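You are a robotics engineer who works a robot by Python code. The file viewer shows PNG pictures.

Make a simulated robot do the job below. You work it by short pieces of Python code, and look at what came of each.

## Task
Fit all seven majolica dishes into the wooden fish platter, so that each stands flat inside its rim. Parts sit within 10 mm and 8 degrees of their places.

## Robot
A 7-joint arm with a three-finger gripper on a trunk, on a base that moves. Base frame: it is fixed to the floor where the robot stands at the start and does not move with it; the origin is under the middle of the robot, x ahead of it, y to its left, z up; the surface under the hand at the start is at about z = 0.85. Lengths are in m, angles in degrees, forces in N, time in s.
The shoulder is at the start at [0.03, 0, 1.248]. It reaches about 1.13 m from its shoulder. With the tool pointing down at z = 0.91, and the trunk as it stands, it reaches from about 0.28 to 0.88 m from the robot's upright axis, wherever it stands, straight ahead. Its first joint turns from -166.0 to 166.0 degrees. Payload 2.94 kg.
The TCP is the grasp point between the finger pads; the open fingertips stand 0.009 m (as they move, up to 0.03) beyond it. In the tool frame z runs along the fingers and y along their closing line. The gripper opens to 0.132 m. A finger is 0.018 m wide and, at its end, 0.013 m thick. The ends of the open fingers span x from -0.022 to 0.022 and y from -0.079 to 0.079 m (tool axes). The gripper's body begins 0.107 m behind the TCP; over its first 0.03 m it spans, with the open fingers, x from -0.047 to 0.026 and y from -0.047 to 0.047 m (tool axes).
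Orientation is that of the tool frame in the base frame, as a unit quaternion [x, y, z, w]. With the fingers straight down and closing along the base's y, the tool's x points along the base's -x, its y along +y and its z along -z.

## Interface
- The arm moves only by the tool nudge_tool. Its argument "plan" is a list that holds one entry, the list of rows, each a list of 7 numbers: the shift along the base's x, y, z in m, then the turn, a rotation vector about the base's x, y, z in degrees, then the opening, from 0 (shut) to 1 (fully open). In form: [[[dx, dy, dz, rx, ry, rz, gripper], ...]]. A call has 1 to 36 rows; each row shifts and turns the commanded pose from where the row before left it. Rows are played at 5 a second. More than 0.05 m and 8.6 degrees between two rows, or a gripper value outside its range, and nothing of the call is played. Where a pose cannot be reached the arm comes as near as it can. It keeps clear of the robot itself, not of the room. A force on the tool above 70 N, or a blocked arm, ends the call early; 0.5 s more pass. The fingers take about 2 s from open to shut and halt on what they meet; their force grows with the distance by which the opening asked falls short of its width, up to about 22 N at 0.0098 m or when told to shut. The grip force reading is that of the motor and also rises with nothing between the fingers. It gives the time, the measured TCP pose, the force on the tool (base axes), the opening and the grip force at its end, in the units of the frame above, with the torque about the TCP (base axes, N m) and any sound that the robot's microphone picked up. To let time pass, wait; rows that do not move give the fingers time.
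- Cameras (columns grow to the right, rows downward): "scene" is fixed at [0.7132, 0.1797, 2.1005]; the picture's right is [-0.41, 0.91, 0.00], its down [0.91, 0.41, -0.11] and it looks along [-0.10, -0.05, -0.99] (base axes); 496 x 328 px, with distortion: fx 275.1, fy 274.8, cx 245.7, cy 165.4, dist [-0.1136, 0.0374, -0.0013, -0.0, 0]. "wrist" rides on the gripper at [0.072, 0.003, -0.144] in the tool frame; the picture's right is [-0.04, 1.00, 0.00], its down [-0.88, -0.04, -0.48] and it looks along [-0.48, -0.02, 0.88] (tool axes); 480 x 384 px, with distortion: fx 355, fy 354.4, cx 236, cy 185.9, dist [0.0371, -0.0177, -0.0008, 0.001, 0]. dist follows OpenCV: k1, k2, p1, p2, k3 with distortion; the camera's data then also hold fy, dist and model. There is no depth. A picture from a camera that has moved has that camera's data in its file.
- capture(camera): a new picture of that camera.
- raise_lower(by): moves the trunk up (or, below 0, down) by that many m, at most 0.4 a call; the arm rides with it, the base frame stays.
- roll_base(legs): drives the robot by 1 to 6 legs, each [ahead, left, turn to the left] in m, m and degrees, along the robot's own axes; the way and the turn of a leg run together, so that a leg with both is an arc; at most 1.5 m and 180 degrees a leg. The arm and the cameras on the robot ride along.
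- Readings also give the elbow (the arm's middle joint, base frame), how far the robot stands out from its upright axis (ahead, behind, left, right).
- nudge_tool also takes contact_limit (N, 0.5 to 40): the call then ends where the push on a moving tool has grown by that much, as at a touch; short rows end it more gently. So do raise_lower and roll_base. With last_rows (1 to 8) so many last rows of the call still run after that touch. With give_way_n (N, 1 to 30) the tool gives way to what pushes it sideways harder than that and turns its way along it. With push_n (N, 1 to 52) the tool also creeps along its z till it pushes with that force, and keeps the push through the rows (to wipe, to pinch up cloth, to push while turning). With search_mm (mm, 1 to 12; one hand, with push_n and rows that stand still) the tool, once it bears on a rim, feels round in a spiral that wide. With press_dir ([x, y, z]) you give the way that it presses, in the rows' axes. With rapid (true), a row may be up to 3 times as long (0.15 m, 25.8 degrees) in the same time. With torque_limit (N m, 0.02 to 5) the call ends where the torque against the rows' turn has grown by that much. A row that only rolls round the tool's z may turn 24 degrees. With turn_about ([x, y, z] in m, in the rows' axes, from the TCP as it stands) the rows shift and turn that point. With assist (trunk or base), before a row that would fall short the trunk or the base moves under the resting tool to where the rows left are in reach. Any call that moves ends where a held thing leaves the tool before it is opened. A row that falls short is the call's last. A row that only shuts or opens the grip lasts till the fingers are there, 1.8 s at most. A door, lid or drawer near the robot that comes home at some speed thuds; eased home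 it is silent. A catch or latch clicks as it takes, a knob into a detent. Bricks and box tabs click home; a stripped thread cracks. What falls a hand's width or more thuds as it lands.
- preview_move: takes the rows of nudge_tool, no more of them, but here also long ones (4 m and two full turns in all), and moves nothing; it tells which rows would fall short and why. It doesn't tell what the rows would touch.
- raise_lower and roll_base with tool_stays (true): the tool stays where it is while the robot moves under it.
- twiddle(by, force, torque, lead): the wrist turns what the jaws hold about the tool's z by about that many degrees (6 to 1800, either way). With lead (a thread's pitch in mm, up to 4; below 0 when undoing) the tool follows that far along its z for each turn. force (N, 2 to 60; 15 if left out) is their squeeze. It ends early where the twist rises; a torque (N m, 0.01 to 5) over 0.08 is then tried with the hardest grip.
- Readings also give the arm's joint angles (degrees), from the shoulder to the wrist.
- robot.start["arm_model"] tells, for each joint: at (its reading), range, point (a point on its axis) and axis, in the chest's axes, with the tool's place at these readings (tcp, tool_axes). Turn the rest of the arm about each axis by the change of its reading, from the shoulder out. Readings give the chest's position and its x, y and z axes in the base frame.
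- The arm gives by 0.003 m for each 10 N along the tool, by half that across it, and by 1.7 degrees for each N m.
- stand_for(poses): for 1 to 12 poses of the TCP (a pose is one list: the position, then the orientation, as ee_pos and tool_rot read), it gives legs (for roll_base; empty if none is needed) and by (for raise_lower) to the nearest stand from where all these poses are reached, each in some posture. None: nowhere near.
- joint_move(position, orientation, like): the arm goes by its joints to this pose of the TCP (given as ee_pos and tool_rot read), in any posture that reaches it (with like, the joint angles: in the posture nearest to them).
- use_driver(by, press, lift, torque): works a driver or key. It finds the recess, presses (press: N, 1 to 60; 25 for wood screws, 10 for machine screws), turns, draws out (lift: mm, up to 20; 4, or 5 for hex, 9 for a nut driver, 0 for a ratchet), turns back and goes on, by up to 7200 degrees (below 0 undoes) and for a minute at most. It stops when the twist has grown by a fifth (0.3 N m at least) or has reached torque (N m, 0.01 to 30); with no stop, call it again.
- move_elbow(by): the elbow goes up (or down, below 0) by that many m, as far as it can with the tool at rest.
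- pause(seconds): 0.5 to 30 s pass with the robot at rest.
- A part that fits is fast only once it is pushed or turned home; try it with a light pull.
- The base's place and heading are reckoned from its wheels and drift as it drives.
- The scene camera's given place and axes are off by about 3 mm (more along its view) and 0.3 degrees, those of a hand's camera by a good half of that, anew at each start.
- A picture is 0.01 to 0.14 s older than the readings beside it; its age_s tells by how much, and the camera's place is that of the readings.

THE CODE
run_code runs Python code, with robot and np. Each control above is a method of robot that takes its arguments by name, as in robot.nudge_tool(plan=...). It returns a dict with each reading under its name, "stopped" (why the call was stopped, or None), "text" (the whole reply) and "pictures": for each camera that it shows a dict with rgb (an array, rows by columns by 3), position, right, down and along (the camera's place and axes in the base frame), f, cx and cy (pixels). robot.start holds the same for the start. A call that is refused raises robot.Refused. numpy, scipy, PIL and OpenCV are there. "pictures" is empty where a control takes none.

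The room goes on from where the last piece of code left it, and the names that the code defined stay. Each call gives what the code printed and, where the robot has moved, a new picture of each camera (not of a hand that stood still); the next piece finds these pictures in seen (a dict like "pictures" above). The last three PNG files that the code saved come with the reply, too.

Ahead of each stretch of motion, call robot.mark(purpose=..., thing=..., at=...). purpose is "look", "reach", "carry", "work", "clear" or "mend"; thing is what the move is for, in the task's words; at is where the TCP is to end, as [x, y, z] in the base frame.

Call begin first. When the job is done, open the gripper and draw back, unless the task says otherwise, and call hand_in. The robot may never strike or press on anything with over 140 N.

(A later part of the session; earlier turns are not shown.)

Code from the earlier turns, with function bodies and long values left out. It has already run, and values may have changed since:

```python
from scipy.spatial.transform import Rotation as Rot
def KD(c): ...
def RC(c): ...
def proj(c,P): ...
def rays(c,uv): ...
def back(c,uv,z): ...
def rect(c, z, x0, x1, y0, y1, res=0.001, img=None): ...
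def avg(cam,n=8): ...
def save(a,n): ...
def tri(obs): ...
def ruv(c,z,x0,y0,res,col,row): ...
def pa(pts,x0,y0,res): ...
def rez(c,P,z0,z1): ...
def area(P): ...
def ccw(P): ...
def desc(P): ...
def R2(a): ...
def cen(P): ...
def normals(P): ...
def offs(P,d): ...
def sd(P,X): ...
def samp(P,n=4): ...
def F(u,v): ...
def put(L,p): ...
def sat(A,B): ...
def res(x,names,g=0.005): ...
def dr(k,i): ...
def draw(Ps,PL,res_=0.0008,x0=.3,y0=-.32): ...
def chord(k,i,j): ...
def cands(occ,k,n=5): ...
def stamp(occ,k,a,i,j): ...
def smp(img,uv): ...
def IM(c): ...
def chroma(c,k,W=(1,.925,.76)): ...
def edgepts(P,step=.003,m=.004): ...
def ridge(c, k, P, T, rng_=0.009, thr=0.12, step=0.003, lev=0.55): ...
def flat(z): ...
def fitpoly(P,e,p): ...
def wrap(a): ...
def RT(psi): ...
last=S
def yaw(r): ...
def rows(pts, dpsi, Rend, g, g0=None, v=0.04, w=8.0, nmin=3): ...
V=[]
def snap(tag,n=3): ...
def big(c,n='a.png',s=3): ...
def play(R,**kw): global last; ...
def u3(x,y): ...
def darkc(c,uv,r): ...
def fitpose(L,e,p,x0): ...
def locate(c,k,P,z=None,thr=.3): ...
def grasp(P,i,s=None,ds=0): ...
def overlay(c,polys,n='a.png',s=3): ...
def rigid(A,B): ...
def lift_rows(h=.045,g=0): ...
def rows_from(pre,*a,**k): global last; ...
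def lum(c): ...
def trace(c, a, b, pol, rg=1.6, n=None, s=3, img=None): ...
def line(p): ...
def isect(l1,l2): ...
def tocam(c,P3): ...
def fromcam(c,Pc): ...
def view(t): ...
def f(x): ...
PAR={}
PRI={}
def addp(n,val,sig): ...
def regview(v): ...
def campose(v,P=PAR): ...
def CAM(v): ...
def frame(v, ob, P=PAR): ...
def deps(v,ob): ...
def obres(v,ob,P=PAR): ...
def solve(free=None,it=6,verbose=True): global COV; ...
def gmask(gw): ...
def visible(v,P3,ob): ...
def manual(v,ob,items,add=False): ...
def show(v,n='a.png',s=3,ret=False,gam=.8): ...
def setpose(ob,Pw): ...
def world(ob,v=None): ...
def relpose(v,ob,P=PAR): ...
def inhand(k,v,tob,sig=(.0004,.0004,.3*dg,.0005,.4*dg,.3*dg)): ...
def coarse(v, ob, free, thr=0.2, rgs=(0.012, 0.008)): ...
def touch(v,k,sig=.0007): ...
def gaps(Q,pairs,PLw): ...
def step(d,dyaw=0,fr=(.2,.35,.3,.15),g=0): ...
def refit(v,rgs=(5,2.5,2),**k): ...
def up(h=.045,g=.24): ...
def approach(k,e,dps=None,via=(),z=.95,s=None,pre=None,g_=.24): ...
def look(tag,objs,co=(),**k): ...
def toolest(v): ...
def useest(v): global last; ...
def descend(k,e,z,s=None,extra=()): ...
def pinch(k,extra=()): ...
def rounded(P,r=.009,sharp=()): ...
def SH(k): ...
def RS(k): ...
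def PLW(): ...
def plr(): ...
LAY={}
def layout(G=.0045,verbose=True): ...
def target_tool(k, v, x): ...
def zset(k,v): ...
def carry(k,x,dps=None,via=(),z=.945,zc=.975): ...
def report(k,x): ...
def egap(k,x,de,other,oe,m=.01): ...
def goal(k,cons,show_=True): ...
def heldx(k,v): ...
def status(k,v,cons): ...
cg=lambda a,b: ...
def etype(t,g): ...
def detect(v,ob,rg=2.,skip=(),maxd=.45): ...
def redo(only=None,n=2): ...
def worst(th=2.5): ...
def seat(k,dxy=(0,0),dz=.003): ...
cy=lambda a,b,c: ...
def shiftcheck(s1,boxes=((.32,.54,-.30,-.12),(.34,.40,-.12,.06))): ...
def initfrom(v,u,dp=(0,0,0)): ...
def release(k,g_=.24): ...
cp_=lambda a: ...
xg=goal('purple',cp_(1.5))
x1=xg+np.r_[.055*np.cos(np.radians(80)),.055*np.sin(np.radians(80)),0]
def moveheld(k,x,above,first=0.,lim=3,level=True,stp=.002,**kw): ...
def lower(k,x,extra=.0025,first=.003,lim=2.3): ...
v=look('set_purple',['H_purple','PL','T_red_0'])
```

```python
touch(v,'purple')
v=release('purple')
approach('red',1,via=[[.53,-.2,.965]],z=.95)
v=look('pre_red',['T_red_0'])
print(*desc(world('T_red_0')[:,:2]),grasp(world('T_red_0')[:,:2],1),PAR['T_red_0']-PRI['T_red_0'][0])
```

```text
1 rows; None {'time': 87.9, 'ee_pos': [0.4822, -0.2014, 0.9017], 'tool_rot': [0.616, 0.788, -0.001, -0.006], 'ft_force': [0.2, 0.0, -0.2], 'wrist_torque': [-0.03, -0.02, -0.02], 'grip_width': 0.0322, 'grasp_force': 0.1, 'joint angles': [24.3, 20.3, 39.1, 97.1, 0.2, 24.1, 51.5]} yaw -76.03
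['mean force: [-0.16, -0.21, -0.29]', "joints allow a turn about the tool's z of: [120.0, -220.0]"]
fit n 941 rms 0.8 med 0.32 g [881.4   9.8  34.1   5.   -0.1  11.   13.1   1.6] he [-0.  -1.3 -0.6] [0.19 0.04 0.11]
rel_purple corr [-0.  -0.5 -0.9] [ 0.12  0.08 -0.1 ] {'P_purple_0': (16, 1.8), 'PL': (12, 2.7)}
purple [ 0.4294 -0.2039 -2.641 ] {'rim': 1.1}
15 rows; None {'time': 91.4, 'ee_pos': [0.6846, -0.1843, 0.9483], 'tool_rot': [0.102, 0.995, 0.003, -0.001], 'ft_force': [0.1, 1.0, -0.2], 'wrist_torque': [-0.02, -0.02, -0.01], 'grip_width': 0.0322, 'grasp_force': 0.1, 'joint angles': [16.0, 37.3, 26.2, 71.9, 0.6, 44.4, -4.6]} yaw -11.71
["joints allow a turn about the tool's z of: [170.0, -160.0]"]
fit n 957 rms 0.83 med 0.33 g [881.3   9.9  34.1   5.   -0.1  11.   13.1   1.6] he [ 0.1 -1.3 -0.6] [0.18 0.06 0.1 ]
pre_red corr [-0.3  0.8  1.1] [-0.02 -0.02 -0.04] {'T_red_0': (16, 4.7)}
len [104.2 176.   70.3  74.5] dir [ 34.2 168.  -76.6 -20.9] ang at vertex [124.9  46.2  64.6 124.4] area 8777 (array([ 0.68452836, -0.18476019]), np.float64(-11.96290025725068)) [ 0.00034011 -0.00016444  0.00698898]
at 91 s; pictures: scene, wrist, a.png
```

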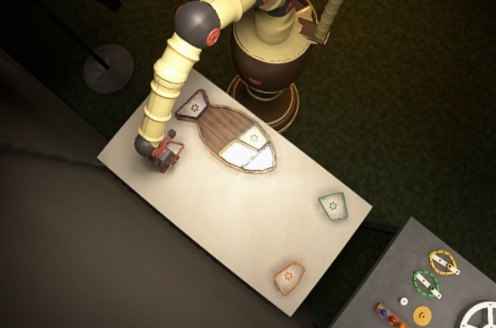

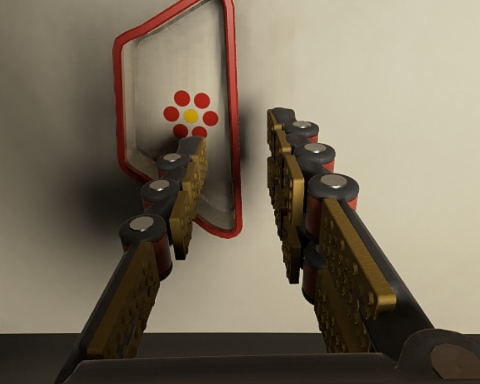

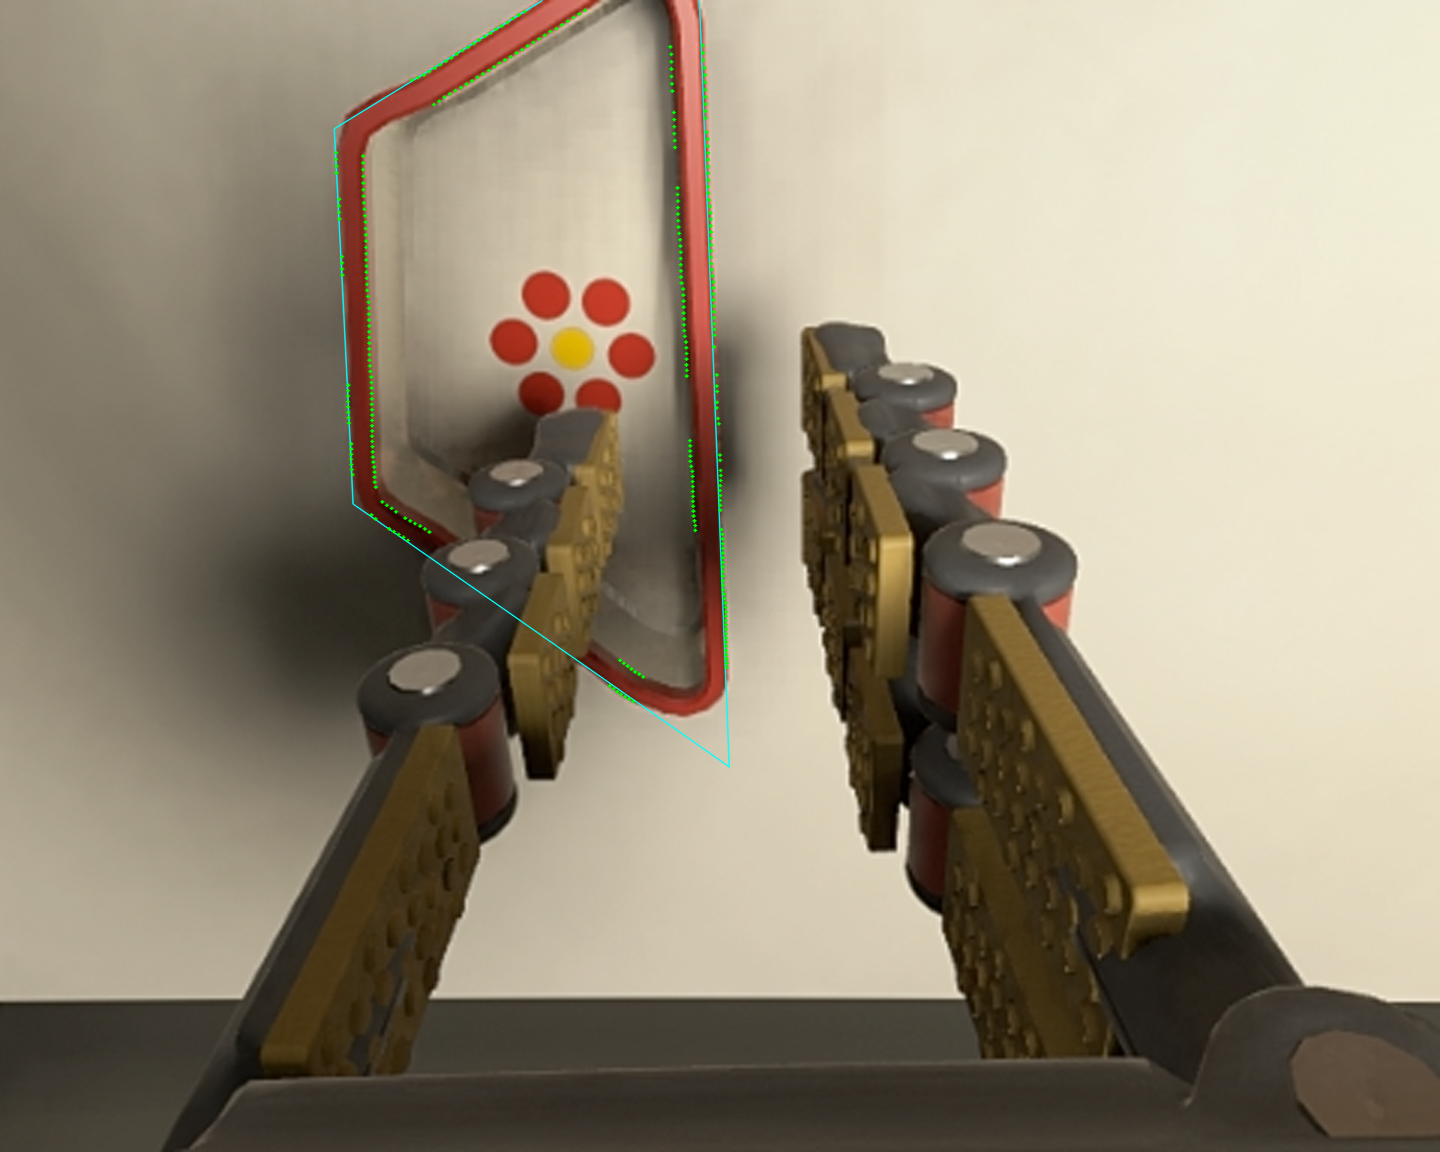

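```python
v['skip']={'T_red_0':[(1,'it')]}; refit(v,rgs=(2,))
cr=lambda a,b:[(0,'PL',1,a),(2,'PL',12,a),(3,'purple',3,b,.3)]
if descend('red',1,.890):
    pinch('red'); show(V[-1],'b.png')
    xg=goal('red',cr(1,3)); LAY['red']=xg
    if .004<last['grip_width']<.0065:
        carry('red',xg+np.r_[.002,.009,0],z=.942,zc=.955)
        v=look('pre_place_red',['H_red','P_purple_0','P_yellow_0','P_green_0','PL']); status('red',v,cr(0,0)); goal('red',cr(1,3))
```

```text
fit n 955 rms 0.8 med 0.33 g [881.3   9.9  34.1   5.   -0.1  11.   13.1   1.6] he [ 0.  -1.3 -0.6] [0.19 0.05 0.11]
pre_red corr [-0.1  0.5  0.4] [-0.02 -0.03  0.01] {'T_red_0': (14, 1.5)}
7 rows; None {'time': 94.3, 'ee_pos': [0.6865, -0.1852, 0.8907], 'tool_rot': [0.105, 0.995, 0.0, 0.0], 'ft_force': [0.3, -1.5, 0.3], 'wrist_torque': [0.0, 0.03, 0.0], 'grip_width': 0.0322, 'grasp_force': 0.1, 'joint angles': [15.9, 42.3, 27.6, 69.5, 0.1, 40.1, -4.1]} yaw -12.05
["joints allow a turn about the tool's z of: [170.0, -160.0]"]
red n 127 rms 0.48 shift [0.7 0.5] 0.03 edge res [(14, -0.5), (61, -0.2), (18, -0.3), (34, -0.1)]
fit n 971 rms 0.81 med 0.33 g [881.3   9.9  34.1   5.   -0.1  11.   13.1   1.6] he [ 0.1 -1.3 -0.7] [0.19 0.05 0.11]
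at_red corr [-0.5 -0.   0.3] [-0.14  0.1   0.04] {'T_red_0': (16, 3.3)}
offset along/across [0.1 1. ] yaw -0.0 z 0.8899
1 rows; None {'time': 95.4, 'ee_pos': [0.6863, -0.1852, 0.8909], 'tool_rot': [0.105, 0.995, 0.0, 0.0], 'ft_force': [-0.1, -0.6, 0.2], 'wrist_torque': [0.0, -0.08, -0.02], 'grip_width': 0.0046, 'grasp_force': 21.2, 'joint angles': [15.9, 42.4, 27.6, 69.5, 0.1, 40.2, -4.1]} yaw -12.05
['mean force: [0.09, 0.05, 0.03]', "joints allow a turn about the tool's z of: [170.0, -160.0]"]
fit n 987 rms 0.81 med 0.33 g [881.3   9.9  34.1   5.   -0.1  11.   13.1   1.6] he [ 0.1 -1.3 -0.7] [0.19 0.05 0.11]
grip_red corr [-0.   0.   0.5] [0.03 0.03 0.02] {'T_red_1': (16, 2.7)}
moved by grip [ 0.00052408 -0.00075446  0.00202147]
goal [ 0.4577 -0.1156  0.1043] [[1.1, 1.2], [1.3, 1.0], [1.8, 1.4]] {'rim': -1.1, 'purple': 1.3}
13 rows; None {'time': 98.9, 'ee_pos': [0.4636, -0.0771, 0.942], 'tool_rot': [0.057, 0.998, 0.001, -0.001], 'ft_force': [-0.1, 0.2, -3.2], 'wrist_torque': [0.06, -0.02, -0.04], 'grip_width': 0.0046, 'grasp_force': 20.9, 'joint angles': [10.4, 9.8, 40.8, 106.5, 0.6, 22.7, -4.5]} yaw -6.54
["joints allow a turn about the tool's z of: [170.0, -160.0]"]
fit n 1037 rms 0.84 med 0.33 g [881.4   9.9  34.1   5.   -0.1  11.   13.1   1.6] he [ 0.  -1.4 -0.7] [0.22 0.06 0.13]
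pre_place_red corr [-0.2 -0.4 -0.5] [0.04 0.06 0.1 ] {'H_red': (14, 3.2), 'P_purple_0': (8, 2.3), 'P_yellow_0': (14, 4.1), 'P_green_0': (4, 0.8), 'PL': (4, 0.6)}
now [ 0.4587 -0.1071  0.1047] [[7.2, 7.3], [5.1, 4.8], [10.5, 10.0]] {'rim': 2.6, 'purple': 9.9} above seat [41.6 41.6 41.8 41.6] tilt in hand [0.18 0.16]
goal [ 0.4577 -0.1158  0.1051] [[1.1, 1.2], [1.3, 1.0], [1.8, 1.4]] {'rim': -1.1, 'purple': 1.3}
at 99 s; pictures: scene, wrist, b.png, a.png
```

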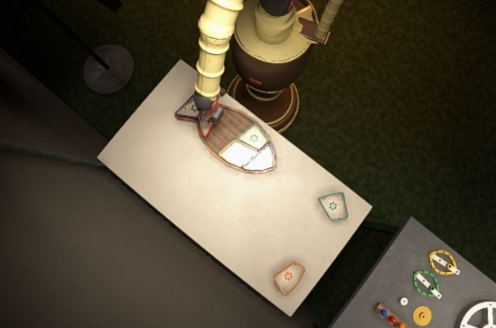

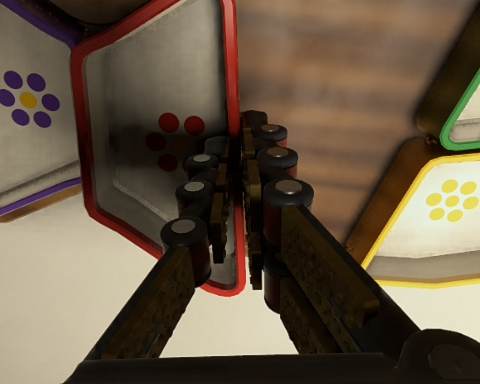

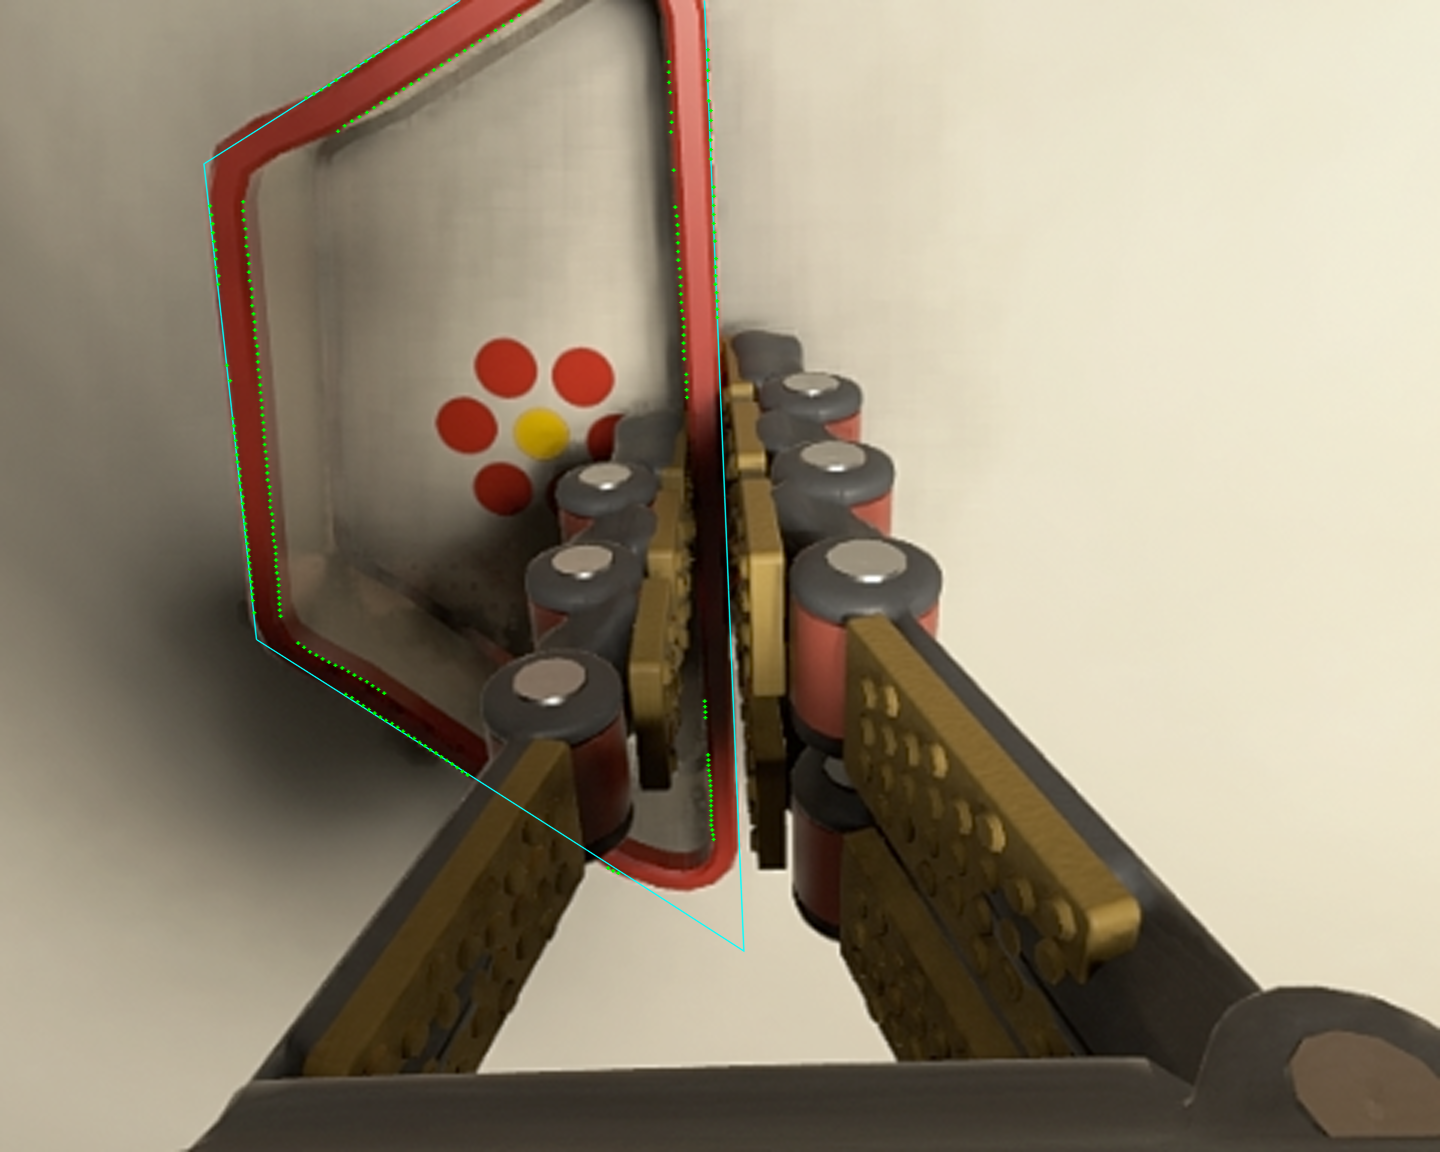

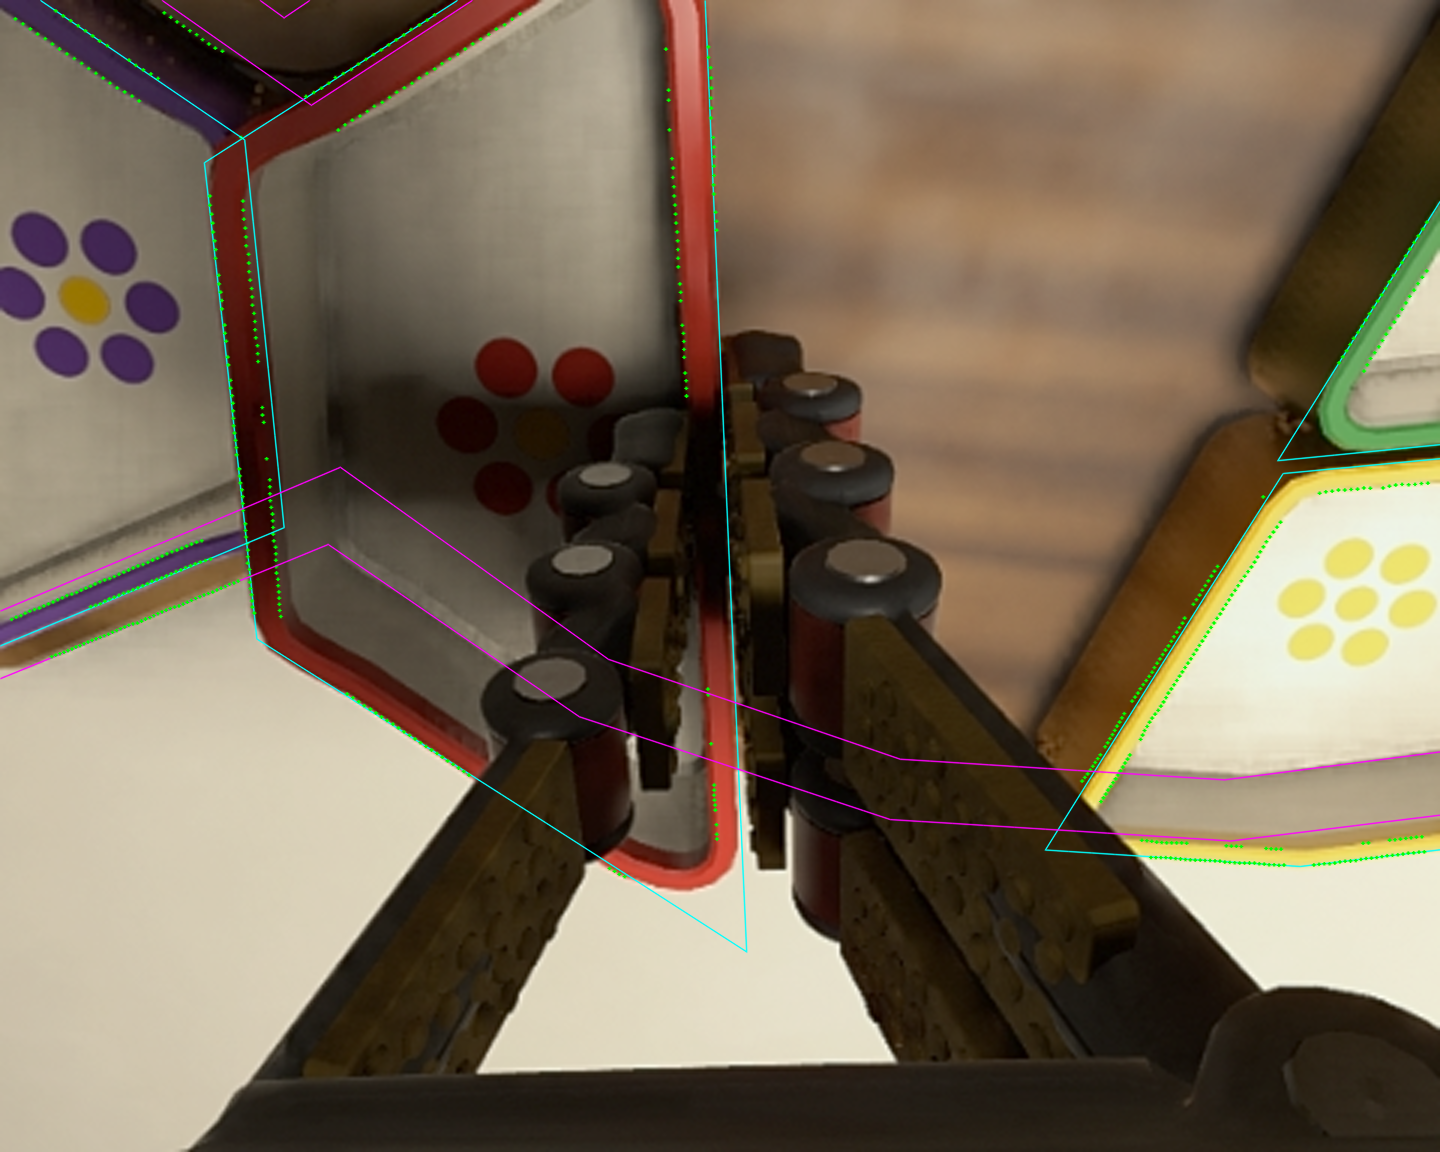

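```python
v['skip']={'P_yellow_0':[(0,'ob')]}; refit(v,rgs=(2,))
xg=goal('red',cr(1,2))
moveheld('red',xg+np.r_[.001,.007,0],.003,first=.006)
v=look('low_red',['H_red','P_purple_0','P_yellow_0','P_green_0','PL']); status('red',v,cr(0,0)); goal('red',cr(1,2))
```

```text
fit n 1035 rms 0.83 med 0.34 g [881.4  10.   34.1   5.   -0.1  11.   13.1   1.6] he [ 0.  -1.3 -0.7] [0.2  0.06 0.13]
pre_place_red corr [-0.1 -0.5 -0.5] [0.02 0.07 0.07] {'H_red': (14, 3.5), 'P_purple_0': (8, 2.5), 'P_yellow_0': (12, 0.5), 'P_green_0': (4, 0.7), 'PL': (4, 0.7)}
goal [ 0.4576 -0.116   0.1057] [[1.0, 1.1], [1.2, 0.9], [1.7, 1.3]] {'rim': -1.1, 'purple': 1.2}
move [ -0.1  -1.8 -38.7] [-0.12 -0.07  0.07]
9 rows; None {'time': 101.2, 'ee_pos': [0.4641, -0.0782, 0.9025], 'tool_rot': [0.055, 0.998, -0.001, 0.001], 'ft_force': [0.1, 0.3, -2.4], 'wrist_torque': [0.06, 0.0, 0.03], 'grip_width': 0.0046, 'grasp_force': 21.0, 'joint angles': [10.3, 14.0, 43.0, 104.3, -0.3, 18.5, -3.6]} yaw -6.31
["joints allow a turn about the tool's z of: [170.0, -160.0]"]
fit n 1067 rms 0.86 med 0.35 g [881.3   9.9  34.1   5.   -0.1  11.   13.1   1.6] he [ 0.  -1.3 -0.7] [0.19 0.04 0.12]
low_red corr [-0.4  0.7  0.7] [-0.   -0.2  -0.19] {'H_red': (14, 2.9), 'P_purple_0': (8, 2.5), 'P_yellow_0': (4, 3.3), 'PL': (6, 0.8)}
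now [ 0.4593 -0.1075  0.107 ] [[6.5, 6.7], [5.5, 5.2], [10.3, 9.8]] {'rim': 1.9, 'purple': 9.7} above seat [3.4 3.4 3.9 3.6] tilt in hand [0.09 0.38]
goal [ 0.4578 -0.1159  0.1069] [[1.0, 1.1], [1.2, 0.9], [1.7, 1.3]] {'rim': -1.2, 'purple': 1.2}
at 101 s; pictures: scene, wrist, a.png
```

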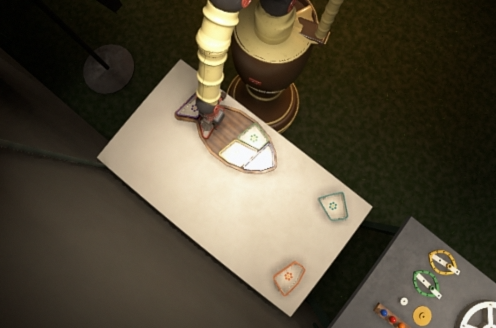

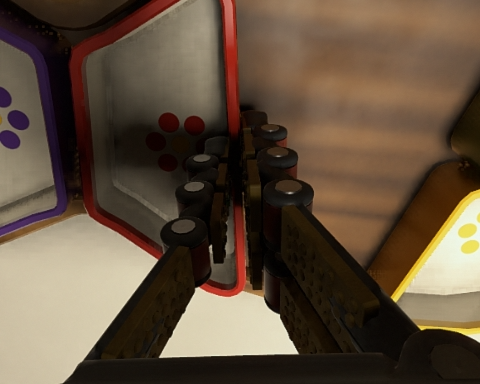

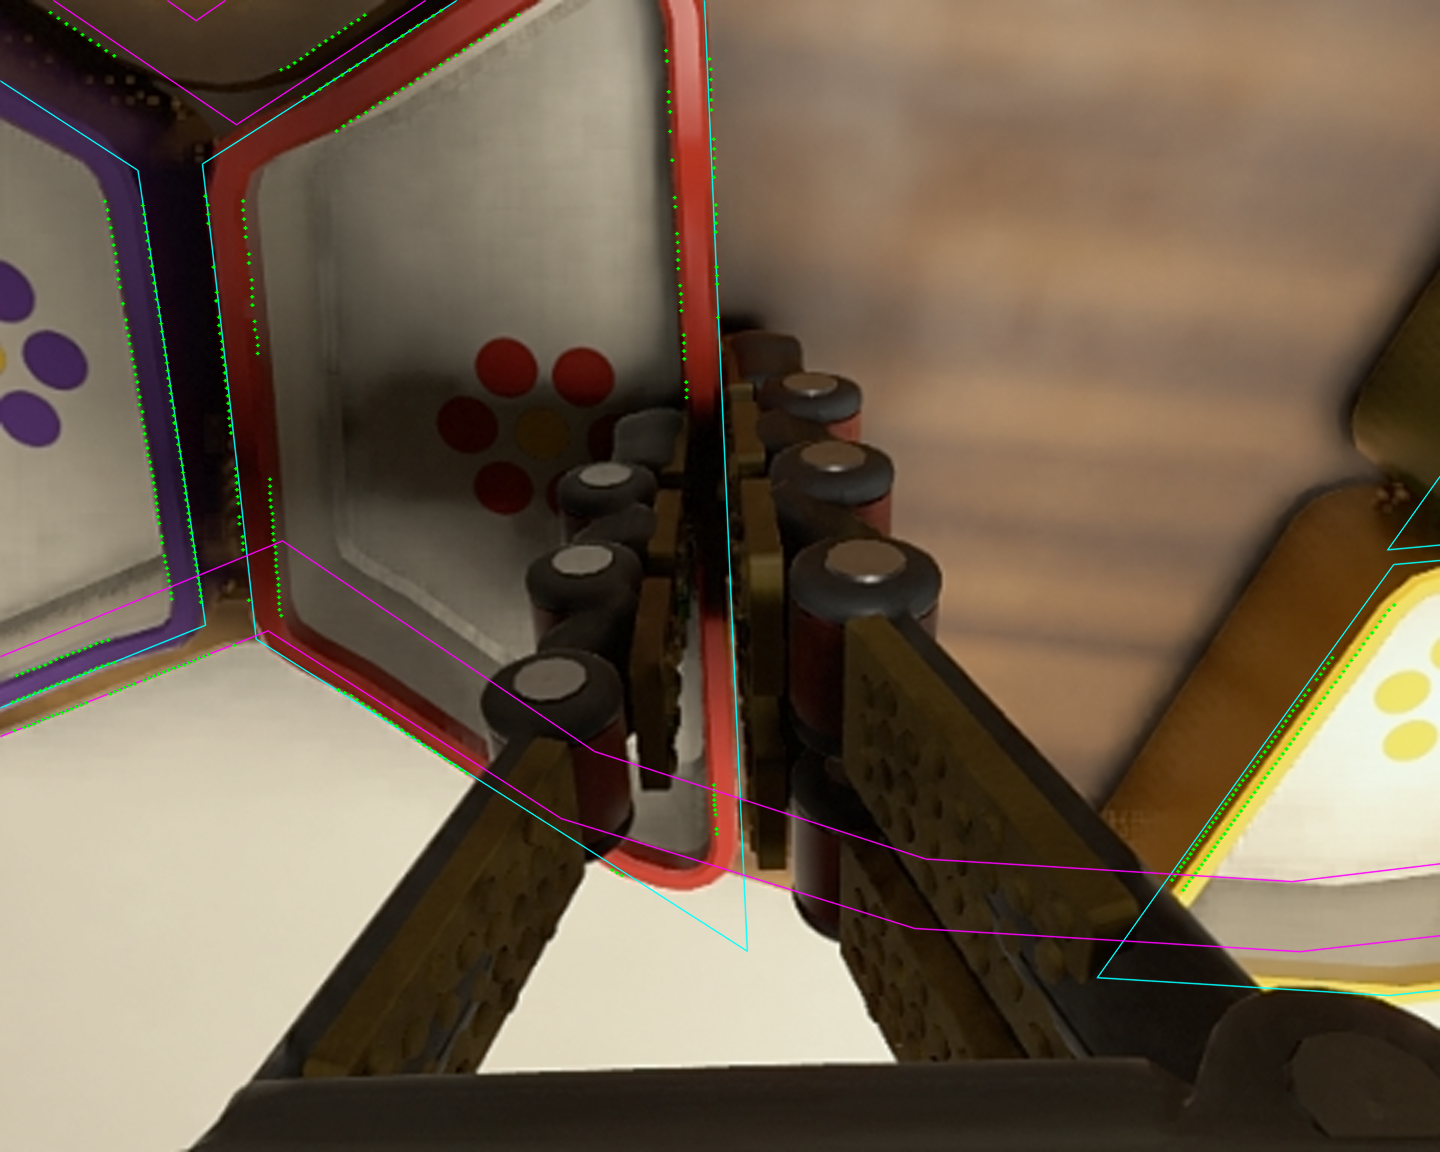

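```python
v['skip']={'P_yellow_0':[(0,'ob')]}; refit(v,rgs=(2.5,2,2)); status('red',v,cr(0,0))
xg=goal('red',cr(1,1.5))
moveheld('red',xg,.0012,level=False)
v=snap('slide_red'); regview(v); v['objs']=['H_red','P_purple_0','P_yellow_0','PL']; v['skip']={'P_yellow_0':[(0,'ob')],'P_purple_0':[(3,'ob')],'H_red':[(3,'ot')]}
initfrom(v,V[-2],np.r_[xg[:2]-heldx('red',V[-2])[:2],-.002]); refit(v,rgs=(3.5,2.5,2)); show(v); status('red',v,cr(0,0))
```

```text
fit n 1065 rms 0.85 med 0.34 g [881.3   9.9  34.1   5.   -0.1  11.   13.1   1.6] he [ 0.  -1.3 -0.7] [0.19 0.04 0.12]
low_red corr [-0.5  0.8  0.9] [ 0.   -0.23 -0.2 ] {'H_red': (14, 2.8), 'P_purple_0': (8, 2.5), 'P_yellow_0': (2, 0.5), 'PL': (6, 1.0)}
now [ 0.4593 -0.1074  0.1071] [[6.6, 6.8], [5.5, 5.2], [10.3, 9.9]] {'rim': 2.0, 'purple': 9.8} above seat [3.6 3.6 4.1 3.8] tilt in hand [0.09 0.4 ]
goal [ 0.4578 -0.116   0.1072] [[0.9, 1.1], [1.1, 0.9], [1.6, 1.2]] {'rim': -1.2, 'purple': 1.1}
move [-1.5 -8.6 -2.6] [-0.   -0.    0.01]
5 rows; stopped in row 5: the force on the tool changed by as much as was asked; the commanded pose now lies on the row's line, as far along as the tool got {'time': 103.1, 'ee_pos': [0.4624, -0.0853, 0.9001], 'tool_rot': [0.055, 0.998, -0.001, 0.001], 'ft_force': [-0.7, 1.1, -0.5], 'wrist_torque': [0.05, 0.02, 0.02], 'grip_width': 0.0046, 'grasp_force': 21.6, 'joint angles': [11.3, 14.3, 43.1, 104.1, -0.6, 18.2, -4.3]} yaw -6.31
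["joints allow a turn about the tool's z of: [170.0, -160.0]", "stopped in row 5: the force on the tool changed by as much as was asked; the commanded pose now lies on the row's line, as far along as the tool got"]
fit n 1091 rms 0.87 med 0.36 g [881.2   9.9  34.    5.   -0.1  11.   13.1   1.6] he [-0.1 -1.3 -0.8] [0.17 0.   0.08]
slide_red corr [-0.9 -0.6  1.8] [-0.04 -0.31 -0.37] {'H_red': (10, 2.4), 'P_purple_0': (10, 3.4), 'P_yellow_0': (2, 1.2), 'PL': (4, 1.1)}
now [ 0.4582 -0.1153  0.1046] [[1.1, 1.0], [1.6, 1.2], [2.2, 1.5]] {'rim': -1.5, 'purple': 1.4} above seat [1.3 1.6 2.2 1.7] tilt in hand [0.13 0.43]
at 103 s; pictures: scene, wrist, a.png
```

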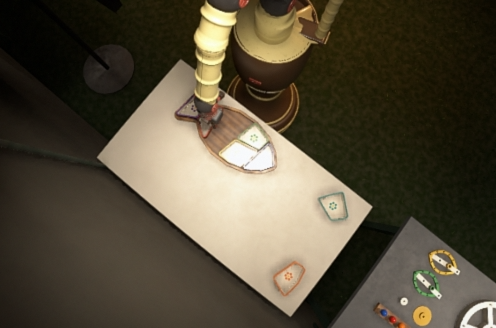

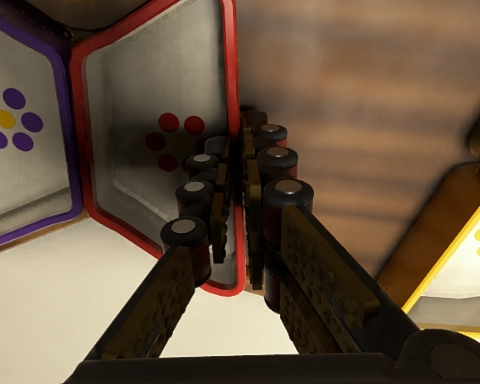

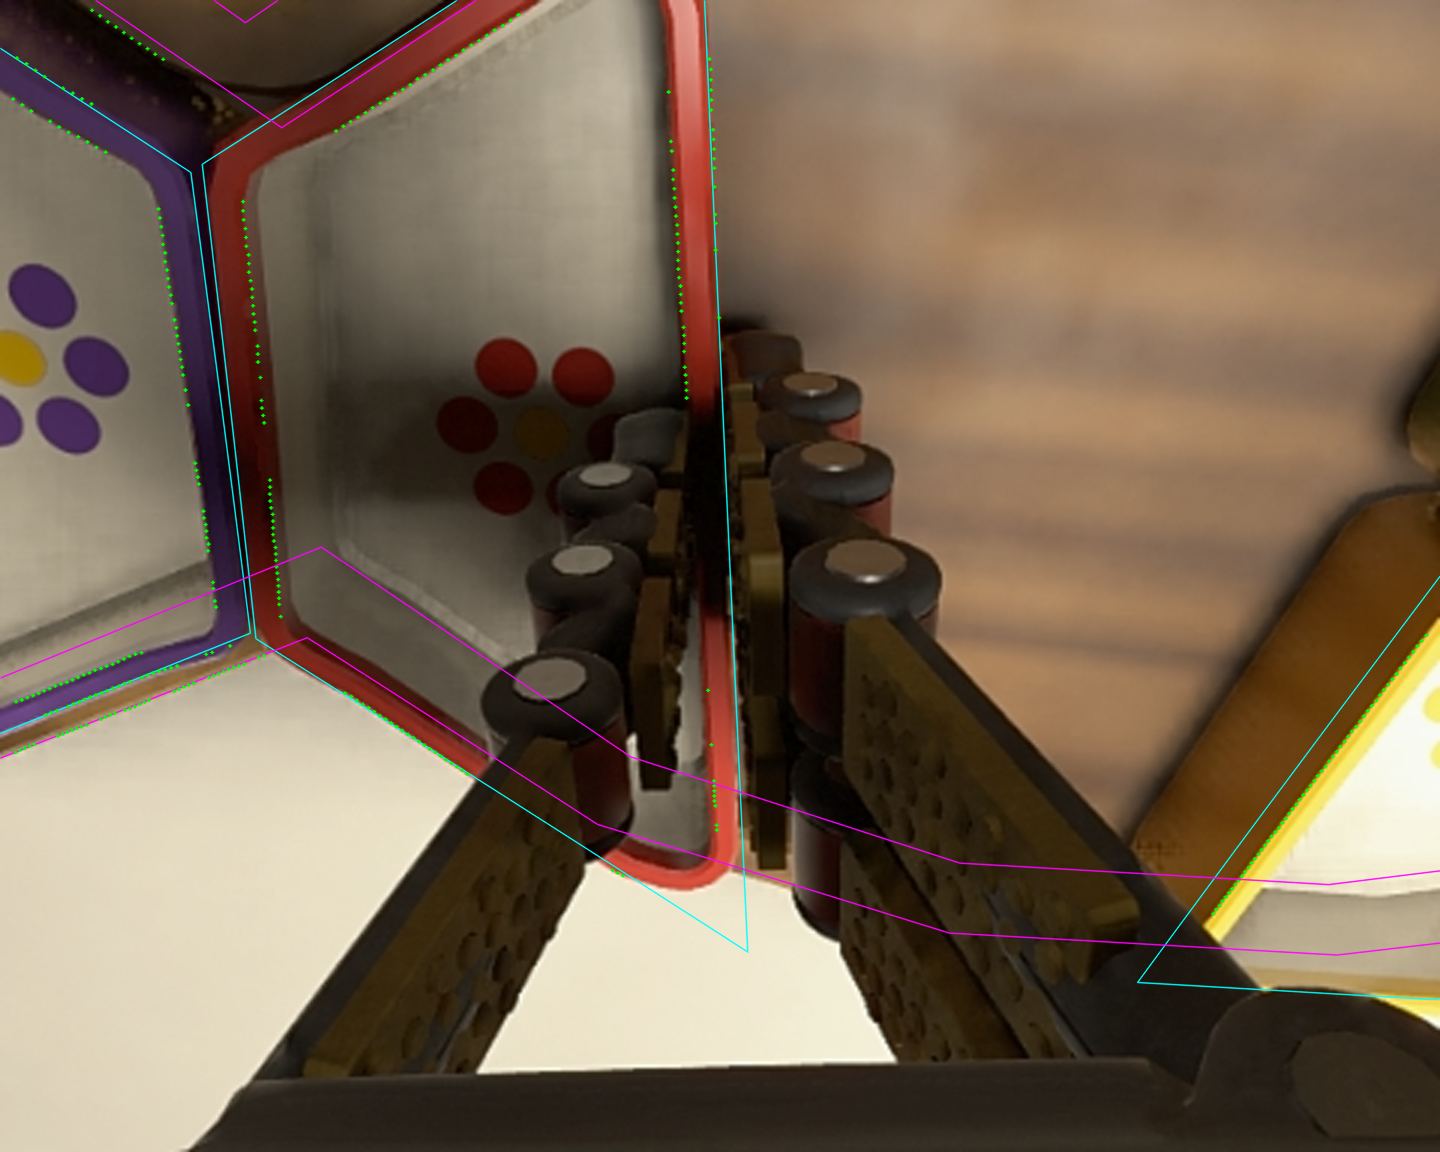

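```python
for t in ('low_red','slide_red'):
    w=view(t); w['objs'].remove('P_yellow_0'); w['obs'].pop('P_yellow_0',None)
solve(it=6)
for t in ('low_red','slide_red'): refit(view(t),rgs=(2,2)); status('red',view(t),cr(0,0))
v['objs'].append('P_yellow_0'); show(v); v['objs'].remove('P_yellow_0'); worst(3)
```

```text
fit n 1087 rms 0.86 med 0.35 g [881.4  10.   34.    5.   -0.1  11.   13.1   1.6] he [ 0.  -1.4 -0.7] [0.2  0.05 0.13]
fit n 1091 rms 0.87 med 0.35 g [881.4  10.   34.    5.   -0.1  11.   13.1   1.6] he [ 0.1 -1.4 -0.7] [0.21 0.07 0.13]
low_red corr [-0.   0.8 -0.6] [-0.01  0.03 -0.04] {'H_red': (14, 2.8), 'P_purple_0': (8, 2.1), 'PL': (10, 3.1)}
now [ 0.4596 -0.1082  0.107 ] [[6.0, 6.0], [5.6, 5.2], [9.8, 9.3]] {'rim': 1.3, 'purple': 9.2} above seat [2.4 2.  2.8 2.7] tilt in hand [0.22 0.48]
fit n 1095 rms 0.88 med 0.35 g [881.4  10.   34.    5.   -0.1  11.   13.1   1.6] he [ 0.1 -1.4 -0.7] [0.21 0.08 0.13]
slide_red corr [-0.5 -0.5 -0.5] [-0.06  0.14 -0.07] {'H_red': (10, 2.2), 'P_purple_0': (10, 3.5), 'PL': (8, 1.4)}
now [ 0.4583 -0.1166  0.1055] [[0.2, 0.2], [1.6, 1.1], [1.4, 0.8]] {'rim': -2.1, 'purple': 0.7} above seat [-0.5 -1.  -0.3 -0.2] tilt in hand [0.23 0.47]
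pre_blue2 T_blue_0 [(1, 'ob', 3.0), (4, 'ib', 3.3), (4, 'ib', 3.5)]
lift_blue H_blue [(1, 'it', -3.5)]
touch_blue H_blue [(3, 'ot', 3.4)]
slide_blue H_blue [(2, 'ot', 5.6), (2, 'ot', 4.6)]
pre_yellow T_yellow_0 [(4, 'it', 4.1), (4, 'it', 4.1)]
pre_yellow2 T_yellow_0 [(4, 'ib', 4.1), (4, 'ib', 4.1)]
set_yellow H_yellow [(1, 'ot', -4.1)]
rel_yellow PL [(3, 'ou', 4.6), (4, 'ou', -3.4)]
pre_purple T_purple_0 [(3, 'it', 3.9)]
set_purple T_red_0 [(2, 'it', 3.7)]
at_red T_red_0 [(3, 'ot', -3.5), (3, 'ot', -3.4)]
grip_red T_red_1 [(0, 'ib', 3.1)]
pre_place_red H_red [(3, 'ot', -3.8)]
slide_red P_purple_0 [(0, 'it', 3.5)]
at 103 s; pictures: a.png
```

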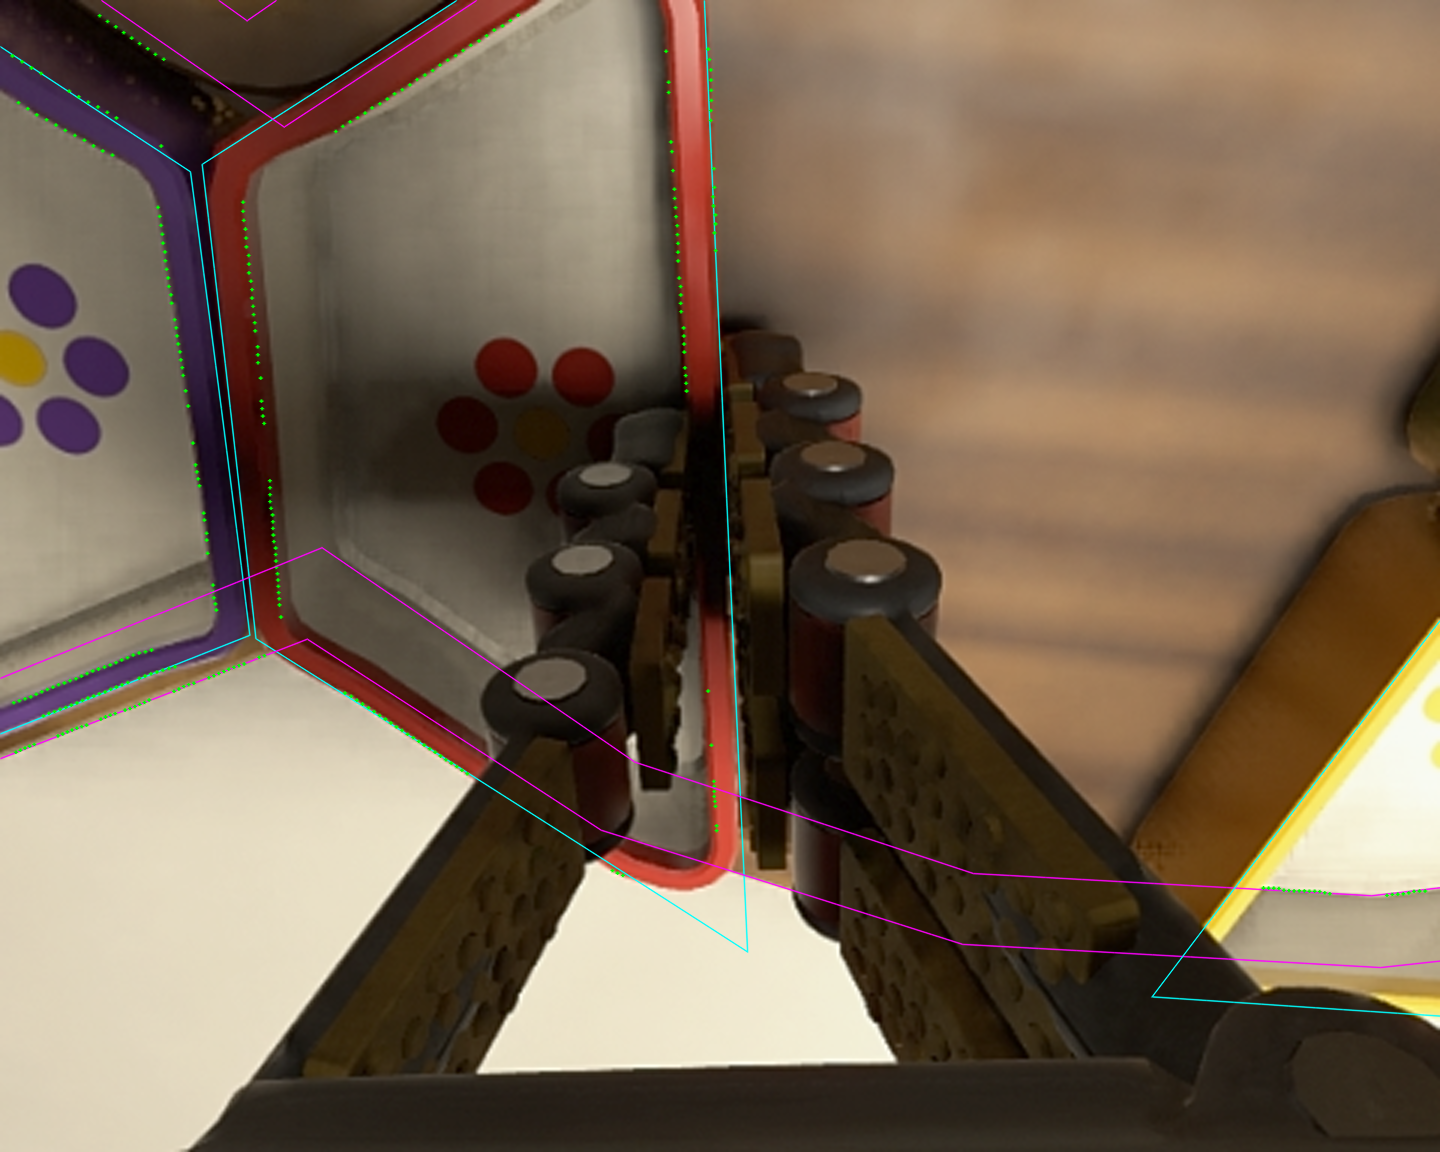

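```python
for t in ('low_red','slide_red'):
    w=view(t); w['objs'].append('P_yellow_0'); refit(w,rgs=(1.5,))
touch(v,'red')
P=world('T_teal_0')[:,:2]; e=(P[3]-P[2]); e/=np.linalg.norm(e); b=P[2]+e*.057; e3=P[0]-P[3]; e3/=np.linalg.norm(e3)
P=np.array([P[0],P[1],P[2],b,P[3]+e3*.005])+[-.002,-.005]; addp('S_teal',P-cen(P),.0025); setpose('T_teal_0',P)
v=release('red'); show(v,'b.png')
ct=lambda a,b,c:[(2,'PL',2,a),(3,'PL',3,a,.3),(1,'red',1,b),(4,'yellow',0,c)]
LAY['teal']=goal('teal',ct(1,3,3)); print('e0 vs orange',egap('teal',LAY['teal'],0,'orange',4))
approach('teal',0,via=[[.47,0,.975],[.53,.42,.975]],z=.965)
v=snap('pre_teal'); regview(v); v['objs']=['T_teal_0']; coarse(v,'T_teal_0',['T_teal_0']); coarse(v,'T_teal_0',['T_teal_0','S_teal']); refit(v,rgs=(3,2.5,2)); refit(v,rgs=(2,)); show(v)
print(*desc(world('T_teal_0')[:,:2]),grasp(world('T_teal_0')[:,:2],0),PAR['T_teal_0']-PRI['T_teal_0'][0])
```

```text
fit n 1093 rms 0.87 med 0.35 g [881.4  10.   34.    5.   -0.1  11.   13.1   1.6] he [ 0.1 -1.4 -0.7] [0.21 0.07 0.13]
low_red corr [-0.1  0.6 -0.6] [-0.05 -0.01 -0.01] {'H_red': (14, 2.6), 'P_purple_0': (8, 2.0), 'PL': (6, 0.3), 'P_yellow_0': (2, 0.6)}
fit n 1093 rms 0.85 med 0.35 g [881.4  10.   34.    5.   -0.1  11.   13.1   1.6] he [ 0.  -1.4 -0.7] [0.2  0.06 0.14]
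slide_red corr [-0.6 -0.5 -0.2] [-0.06  0.11 -0.12] {'H_red': (12, 2.7), 'P_purple_0': (10, 2.7), 'PL': (4, 0.6), 'P_yellow_0': (2, 0.3)}
1 rows; None {'time': 104.0, 'ee_pos': [0.4631, -0.0864, 0.9005], 'tool_rot': [0.055, 0.998, -0.002, 0.001], 'ft_force': [1.1, 0.3, 0.9], 'wrist_torque': [0.03, 0.02, -0.02], 'grip_width': 0.0319, 'grasp_force': 0.0, 'joint angles': [11.3, 14.3, 43.1, 104.1, -0.6, 18.4, -4.3]} yaw -6.31
['mean force: [-0.19, 0.13, -0.44]', "joints allow a turn about the tool's z of: [170.0, -160.0]"]
fit n 1130 rms 0.86 med 0.36 g [881.5  10.   34.    5.   -0.1  11.1  13.1   1.6] he [ 0.  -1.3 -0.7] [0.19 0.07 0.14]
rel_red corr [-0.1  0.1 -0.3] [-0.09  0.06 -0.11] {'P_yellow_0': (2, 0.3), 'P_purple_0': (12, 3.5), 'P_red_0': (14, 2.6), 'PL': (8, 0.6)}
red [ 0.4581 -0.1167  0.1004] {'rim': -2.2, 'purple': 0.5}
goal [ 0.511  -0.0368  5.2284] [[1.2, 1.3], [-0.1, -0.2], [2.3, 2.8], [3.0, 2.3]] {'rim': -0.4, 'green': 7.4, 'yellow': 2.3, 'red': 2.3}
e0 vs orange [3.71488951 1.14453424]
23 rows; None {'time': 109.8, 'ee_pos': [0.5416, 0.5254, 0.9657], 'tool_rot': [0.893, -0.451, -0.001, 0.004], 'ft_force': [-0.5, 0.1, -0.2], 'wrist_torque': [0.0, -0.03, -0.01], 'grip_width': 0.0319, 'grasp_force': 0.0, 'joint angles': [-45.7, 44.0, 21.9, 62.1, 0.0, 52.0, -80.8]} yaw 126.41
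["joints allow a turn about the tool's z of: [250.0, -90.0]"]
fit n 1146 rms 0.86 med 0.35 g [881.5  10.   34.    5.   -0.1  11.1  13.1   1.6] he [ 0.1 -1.3 -0.7] [0.19 0.07 0.14]
pre_teal corr [-0.   0.   0.2] [0. 0. 0.] {'T_teal_0': (16, 2.5)}
fit n 1146 rms 0.86 med 0.35 g [881.5  10.   34.    5.   -0.1  11.1  13.1   1.6] he [ 0.1 -1.3 -0.7] [0.19 0.07 0.14]
pre_teal corr [-0.   0.   0.2] [0. 0. 0.] {'T_teal_0': (16, 2.4)}
len [116.9 113.6  56.8  20.4 115.1] dir [ -53.6   53.8  117.7  132.4 -146.9] ang at vertex [ 86.7  72.6 116.  165.3  99.2] area 10897 (array([0.5458539 , 0.52297268]), np.float64(126.38840936389028)) [ 0.00458032 -0.00286126 -0.01195014]
at 110 s; pictures: scene, wrist, b.png, a.png
```

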